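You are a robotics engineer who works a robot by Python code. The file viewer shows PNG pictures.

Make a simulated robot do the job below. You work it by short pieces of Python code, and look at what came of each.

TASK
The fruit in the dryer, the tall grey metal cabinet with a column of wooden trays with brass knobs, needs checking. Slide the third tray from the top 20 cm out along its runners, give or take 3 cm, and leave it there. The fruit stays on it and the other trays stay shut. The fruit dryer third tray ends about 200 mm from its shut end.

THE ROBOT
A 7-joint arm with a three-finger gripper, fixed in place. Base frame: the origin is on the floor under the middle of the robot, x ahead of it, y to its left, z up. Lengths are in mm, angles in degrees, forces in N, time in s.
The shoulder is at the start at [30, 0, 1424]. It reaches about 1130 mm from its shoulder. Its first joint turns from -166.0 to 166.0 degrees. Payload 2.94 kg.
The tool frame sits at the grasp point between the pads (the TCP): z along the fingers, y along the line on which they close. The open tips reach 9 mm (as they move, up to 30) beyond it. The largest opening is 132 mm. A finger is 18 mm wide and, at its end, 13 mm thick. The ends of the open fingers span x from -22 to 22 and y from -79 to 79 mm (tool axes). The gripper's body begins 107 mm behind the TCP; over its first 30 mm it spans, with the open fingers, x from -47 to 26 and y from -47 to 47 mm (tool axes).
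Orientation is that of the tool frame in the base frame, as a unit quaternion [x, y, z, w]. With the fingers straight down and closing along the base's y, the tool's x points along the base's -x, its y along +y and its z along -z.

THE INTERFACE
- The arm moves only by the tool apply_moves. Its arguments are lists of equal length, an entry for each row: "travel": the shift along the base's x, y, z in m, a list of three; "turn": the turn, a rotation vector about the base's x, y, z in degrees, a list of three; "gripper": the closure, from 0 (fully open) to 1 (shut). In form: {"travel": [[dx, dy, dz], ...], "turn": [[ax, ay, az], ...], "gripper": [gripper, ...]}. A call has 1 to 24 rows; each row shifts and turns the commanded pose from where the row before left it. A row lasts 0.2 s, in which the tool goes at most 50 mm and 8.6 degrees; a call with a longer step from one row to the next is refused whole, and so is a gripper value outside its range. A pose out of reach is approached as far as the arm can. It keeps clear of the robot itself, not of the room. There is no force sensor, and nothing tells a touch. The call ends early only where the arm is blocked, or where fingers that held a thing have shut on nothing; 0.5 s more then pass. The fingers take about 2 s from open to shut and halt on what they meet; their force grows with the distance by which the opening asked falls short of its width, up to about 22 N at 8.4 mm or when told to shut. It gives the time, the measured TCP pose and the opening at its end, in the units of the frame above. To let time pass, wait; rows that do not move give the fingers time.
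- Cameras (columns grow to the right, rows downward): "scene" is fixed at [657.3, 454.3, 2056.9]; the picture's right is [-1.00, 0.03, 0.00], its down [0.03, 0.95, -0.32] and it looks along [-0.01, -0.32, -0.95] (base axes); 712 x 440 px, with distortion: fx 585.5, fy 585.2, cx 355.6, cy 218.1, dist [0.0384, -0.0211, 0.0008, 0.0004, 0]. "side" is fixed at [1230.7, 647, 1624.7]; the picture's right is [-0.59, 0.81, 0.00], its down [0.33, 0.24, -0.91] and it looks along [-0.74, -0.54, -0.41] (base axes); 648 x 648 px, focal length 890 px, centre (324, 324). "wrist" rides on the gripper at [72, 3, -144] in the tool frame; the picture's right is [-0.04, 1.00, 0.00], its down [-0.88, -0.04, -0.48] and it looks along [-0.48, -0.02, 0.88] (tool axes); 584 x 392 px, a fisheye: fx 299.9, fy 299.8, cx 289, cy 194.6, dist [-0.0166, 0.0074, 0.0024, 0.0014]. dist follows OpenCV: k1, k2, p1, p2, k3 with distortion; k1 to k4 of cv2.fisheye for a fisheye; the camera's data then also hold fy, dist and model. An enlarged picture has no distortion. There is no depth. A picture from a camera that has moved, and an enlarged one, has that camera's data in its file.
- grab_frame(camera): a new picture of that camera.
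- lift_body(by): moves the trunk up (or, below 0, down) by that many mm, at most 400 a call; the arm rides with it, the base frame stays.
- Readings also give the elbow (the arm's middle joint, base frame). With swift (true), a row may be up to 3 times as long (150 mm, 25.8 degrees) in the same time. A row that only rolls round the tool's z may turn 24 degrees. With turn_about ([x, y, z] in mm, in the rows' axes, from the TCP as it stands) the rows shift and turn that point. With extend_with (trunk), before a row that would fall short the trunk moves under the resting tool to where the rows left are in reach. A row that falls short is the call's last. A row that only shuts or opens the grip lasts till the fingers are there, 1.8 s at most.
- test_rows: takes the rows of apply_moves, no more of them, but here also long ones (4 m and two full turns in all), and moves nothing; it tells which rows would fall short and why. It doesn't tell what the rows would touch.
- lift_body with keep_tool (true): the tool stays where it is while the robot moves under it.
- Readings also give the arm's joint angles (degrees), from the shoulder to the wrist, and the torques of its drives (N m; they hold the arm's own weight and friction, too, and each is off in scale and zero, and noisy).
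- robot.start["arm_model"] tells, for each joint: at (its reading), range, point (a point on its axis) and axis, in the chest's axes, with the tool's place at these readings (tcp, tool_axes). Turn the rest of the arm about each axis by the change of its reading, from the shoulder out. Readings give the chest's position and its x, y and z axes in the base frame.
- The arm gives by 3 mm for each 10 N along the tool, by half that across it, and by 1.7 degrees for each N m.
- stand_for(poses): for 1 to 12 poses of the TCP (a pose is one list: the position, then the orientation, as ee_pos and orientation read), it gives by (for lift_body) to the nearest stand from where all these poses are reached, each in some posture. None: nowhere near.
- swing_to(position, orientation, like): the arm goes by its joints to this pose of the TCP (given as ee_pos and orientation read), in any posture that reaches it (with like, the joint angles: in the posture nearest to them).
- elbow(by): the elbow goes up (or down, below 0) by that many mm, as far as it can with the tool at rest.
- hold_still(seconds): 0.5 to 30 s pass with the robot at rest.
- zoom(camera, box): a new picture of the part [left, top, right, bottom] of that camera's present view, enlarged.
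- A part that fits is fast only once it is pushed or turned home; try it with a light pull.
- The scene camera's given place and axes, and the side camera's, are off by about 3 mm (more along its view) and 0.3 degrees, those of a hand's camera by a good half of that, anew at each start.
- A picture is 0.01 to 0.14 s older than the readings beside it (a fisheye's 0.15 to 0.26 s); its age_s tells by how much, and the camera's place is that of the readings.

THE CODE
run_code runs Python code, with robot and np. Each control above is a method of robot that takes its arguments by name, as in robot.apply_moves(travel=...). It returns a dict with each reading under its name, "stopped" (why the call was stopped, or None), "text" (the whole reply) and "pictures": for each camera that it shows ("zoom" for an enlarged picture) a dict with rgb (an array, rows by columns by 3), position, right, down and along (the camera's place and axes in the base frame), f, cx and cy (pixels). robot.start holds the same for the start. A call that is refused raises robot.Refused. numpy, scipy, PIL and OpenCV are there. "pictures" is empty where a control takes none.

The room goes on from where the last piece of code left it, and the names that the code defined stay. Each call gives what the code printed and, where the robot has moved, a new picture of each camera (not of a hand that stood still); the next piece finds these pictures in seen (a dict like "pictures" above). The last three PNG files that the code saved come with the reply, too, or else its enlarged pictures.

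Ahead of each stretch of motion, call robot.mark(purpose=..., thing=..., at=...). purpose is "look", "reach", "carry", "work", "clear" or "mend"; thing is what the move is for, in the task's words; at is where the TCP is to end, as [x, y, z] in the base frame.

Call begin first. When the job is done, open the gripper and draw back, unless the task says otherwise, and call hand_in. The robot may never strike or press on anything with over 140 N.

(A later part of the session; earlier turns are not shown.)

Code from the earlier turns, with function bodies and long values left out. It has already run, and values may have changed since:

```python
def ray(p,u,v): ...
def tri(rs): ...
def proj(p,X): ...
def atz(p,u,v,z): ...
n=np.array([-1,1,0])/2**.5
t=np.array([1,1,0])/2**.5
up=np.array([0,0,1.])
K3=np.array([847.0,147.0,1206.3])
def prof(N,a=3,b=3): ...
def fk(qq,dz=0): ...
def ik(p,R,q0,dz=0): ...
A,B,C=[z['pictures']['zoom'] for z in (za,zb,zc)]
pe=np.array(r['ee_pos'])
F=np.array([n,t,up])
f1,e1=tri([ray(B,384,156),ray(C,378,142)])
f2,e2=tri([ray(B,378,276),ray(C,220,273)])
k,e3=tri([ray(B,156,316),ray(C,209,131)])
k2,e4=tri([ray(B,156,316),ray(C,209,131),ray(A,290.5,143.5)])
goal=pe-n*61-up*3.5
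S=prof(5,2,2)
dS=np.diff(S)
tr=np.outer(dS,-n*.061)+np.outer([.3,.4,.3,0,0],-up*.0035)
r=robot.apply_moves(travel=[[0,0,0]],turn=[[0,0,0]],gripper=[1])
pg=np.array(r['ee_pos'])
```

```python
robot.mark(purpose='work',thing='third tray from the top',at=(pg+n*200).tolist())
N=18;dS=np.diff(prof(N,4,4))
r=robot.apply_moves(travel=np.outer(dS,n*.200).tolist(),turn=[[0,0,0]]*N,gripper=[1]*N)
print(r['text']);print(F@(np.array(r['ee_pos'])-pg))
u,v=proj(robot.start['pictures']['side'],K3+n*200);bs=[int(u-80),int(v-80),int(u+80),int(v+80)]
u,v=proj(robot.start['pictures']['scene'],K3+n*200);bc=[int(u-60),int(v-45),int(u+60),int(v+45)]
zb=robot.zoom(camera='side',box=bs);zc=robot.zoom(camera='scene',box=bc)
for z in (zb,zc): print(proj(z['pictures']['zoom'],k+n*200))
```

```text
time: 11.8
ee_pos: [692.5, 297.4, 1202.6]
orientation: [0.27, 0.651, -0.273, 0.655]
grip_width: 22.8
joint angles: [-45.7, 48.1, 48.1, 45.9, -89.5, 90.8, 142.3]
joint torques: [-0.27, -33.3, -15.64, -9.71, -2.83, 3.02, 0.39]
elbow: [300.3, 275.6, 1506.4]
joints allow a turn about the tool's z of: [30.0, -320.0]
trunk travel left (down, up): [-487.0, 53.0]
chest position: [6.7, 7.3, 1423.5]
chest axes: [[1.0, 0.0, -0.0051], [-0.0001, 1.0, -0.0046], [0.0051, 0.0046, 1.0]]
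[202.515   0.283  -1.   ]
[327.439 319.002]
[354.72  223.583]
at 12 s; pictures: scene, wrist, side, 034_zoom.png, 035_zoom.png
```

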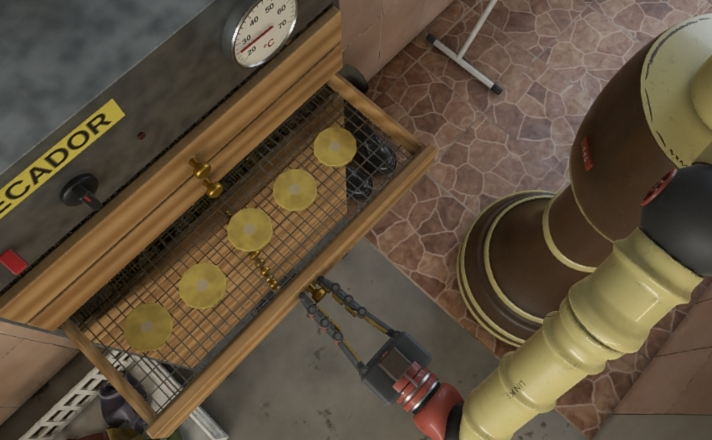

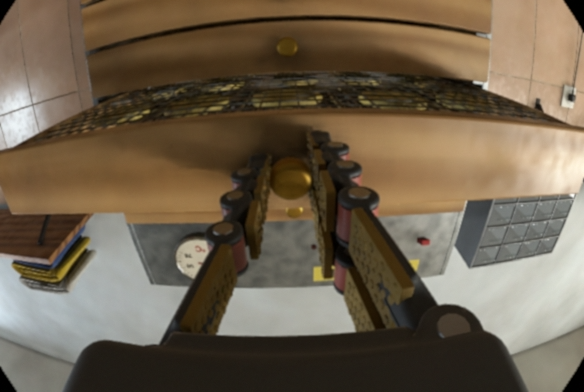

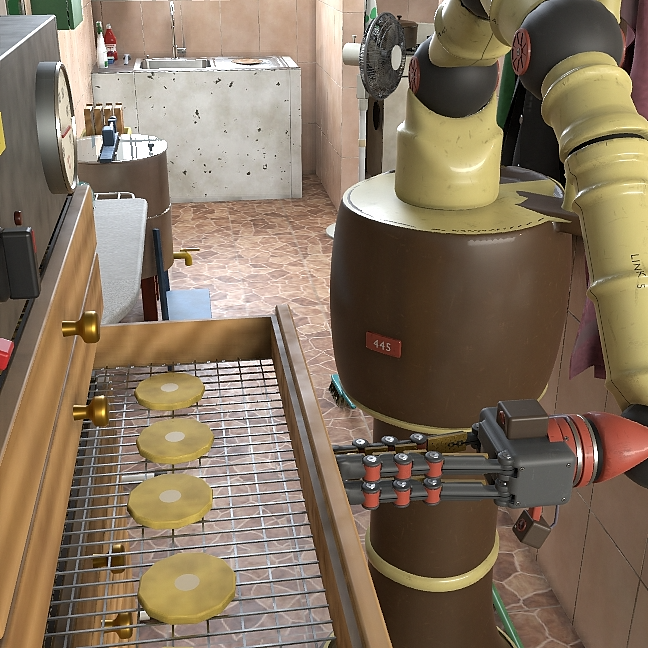

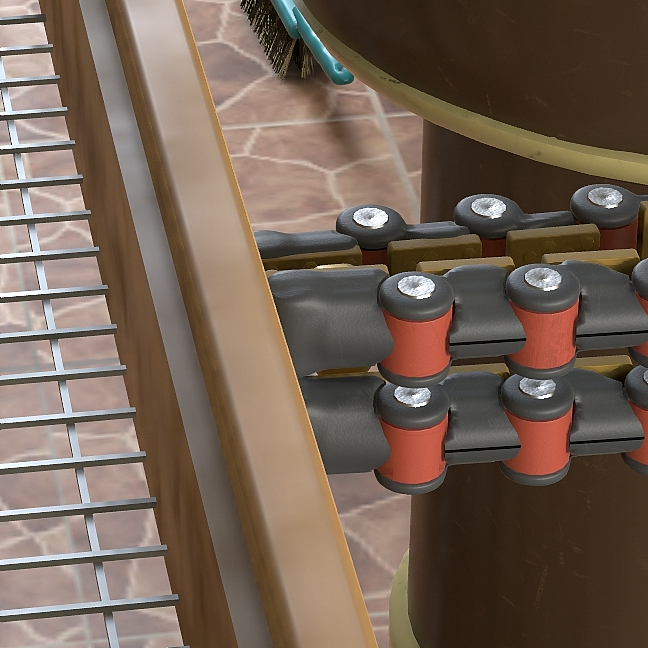

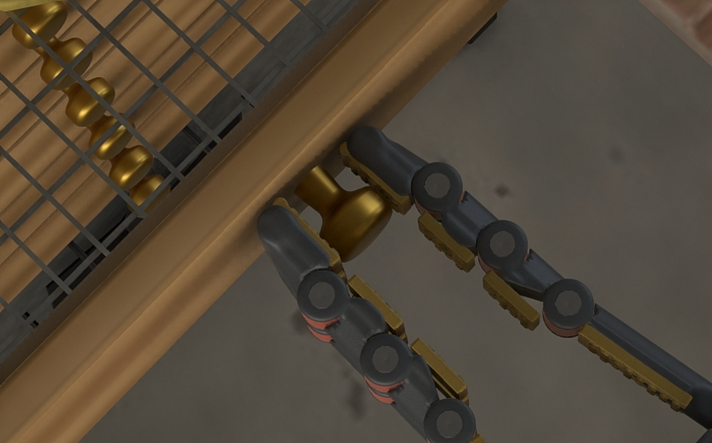

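```python
pe=np.array(r['ee_pos'])
dS=np.diff(prof(6,2,2))
rows=dict(travel=[[0,0,0]]+np.outer(dS,n*.11).tolist(),turn=[[0,0,0]]*7,gripper=[.6,.5,.4,.3,.2,.1,0])
tt=robot.test_rows(**rows)['text'];print(tt)
if 'every row' in tt:
    robot.mark(purpose='clear',thing='third tray from the top',at=(pe+n*110).tolist())
    r=robot.apply_moves(**rows);print(r['text'])
zb=robot.zoom(camera='side',box=bs);zc=robot.zoom(camera='scene',box=bc);zd=robot.zoom(camera='side',box=[0,280,200,648])
```

```text
every row is in reach
time: 14.6
ee_pos: [615.1, 373.2, 1203.7]
orientation: [0.267, 0.654, -0.271, 0.653]
grip_width: 131.9
joint angles: [-54.9, 49.3, 47.1, 44.6, -82.3, 96.2, 141.5]
joint torques: [1.85, -30.5, -14.54, -9.01, -1.82, 2.26, 0.41]
elbow: [252.0, 316.6, 1504.5]
joints allow a turn about the tool's z of: [40.0, -320.0]
trunk travel left (down, up): [-487.0, 53.0]
chest position: [5.7, 7.6, 1421.8]
chest axes: [[1.0, 0.0, -0.0043], [0.0, 1.0, -0.0057], [0.0043, 0.0057, 1.0]]
at 15 s; pictures: scene, wrist, side, 039_zoom.png, 040_zoom.png, 041_zoom.png
```

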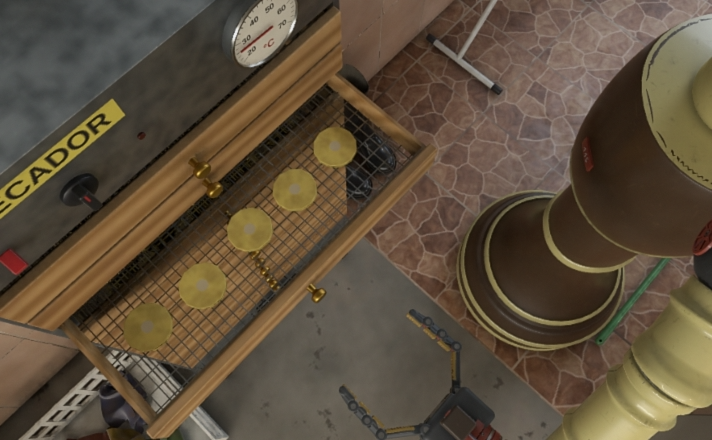

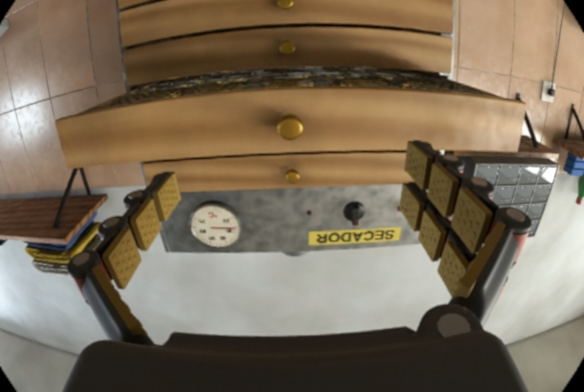

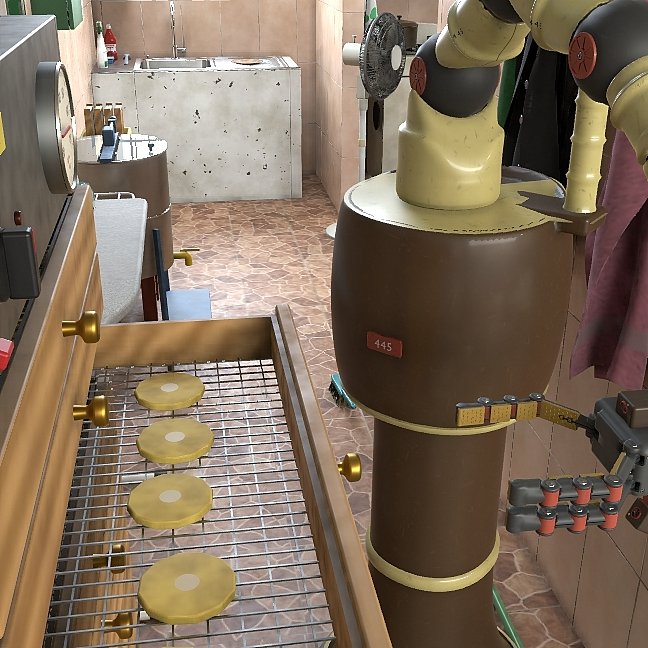

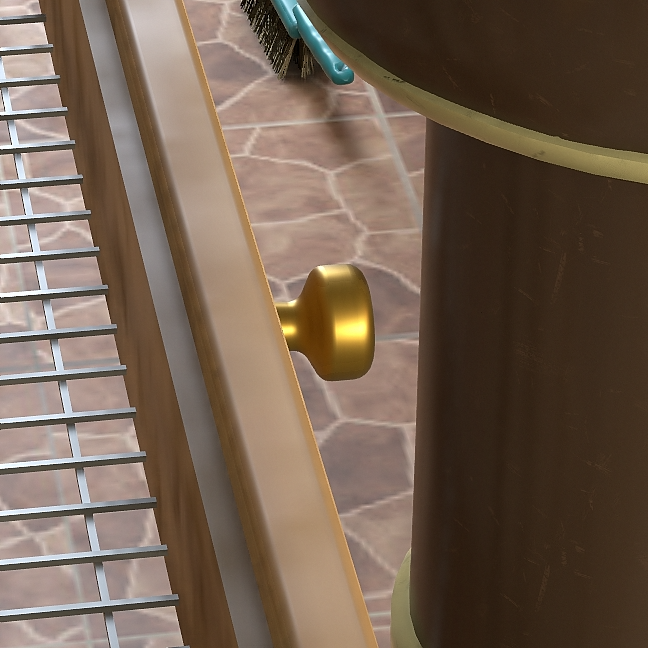

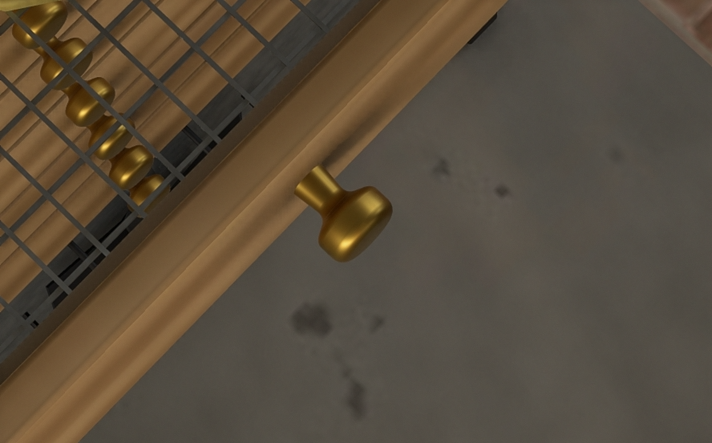

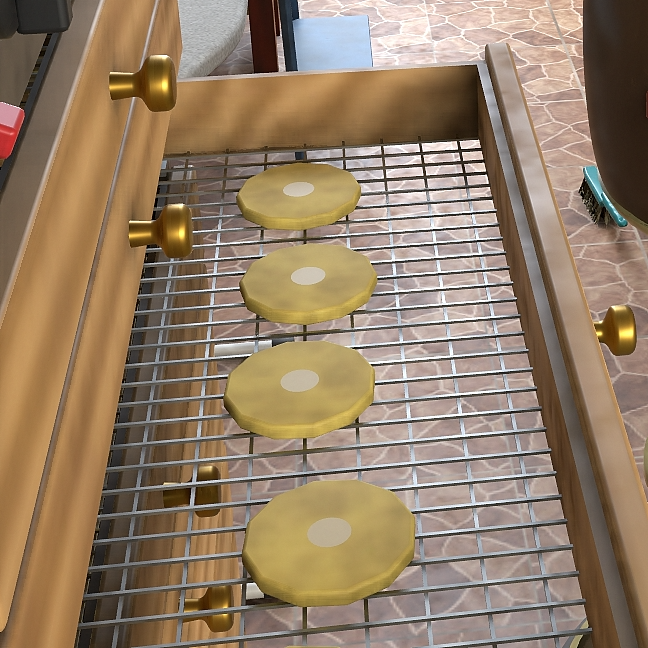

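```python
ke,e=tri([ray(zb['pictures']['zoom'],338,322),ray(zc['pictures']['zoom'],356,224)]);print(F@(ke-k),e)
```

```text
[201.22    0.101  -0.483] [1.0, 1.0]
at 15 s; pictures: none, as the robot has not moved
```

Request:
hand_in()

```text
Handed in.
```

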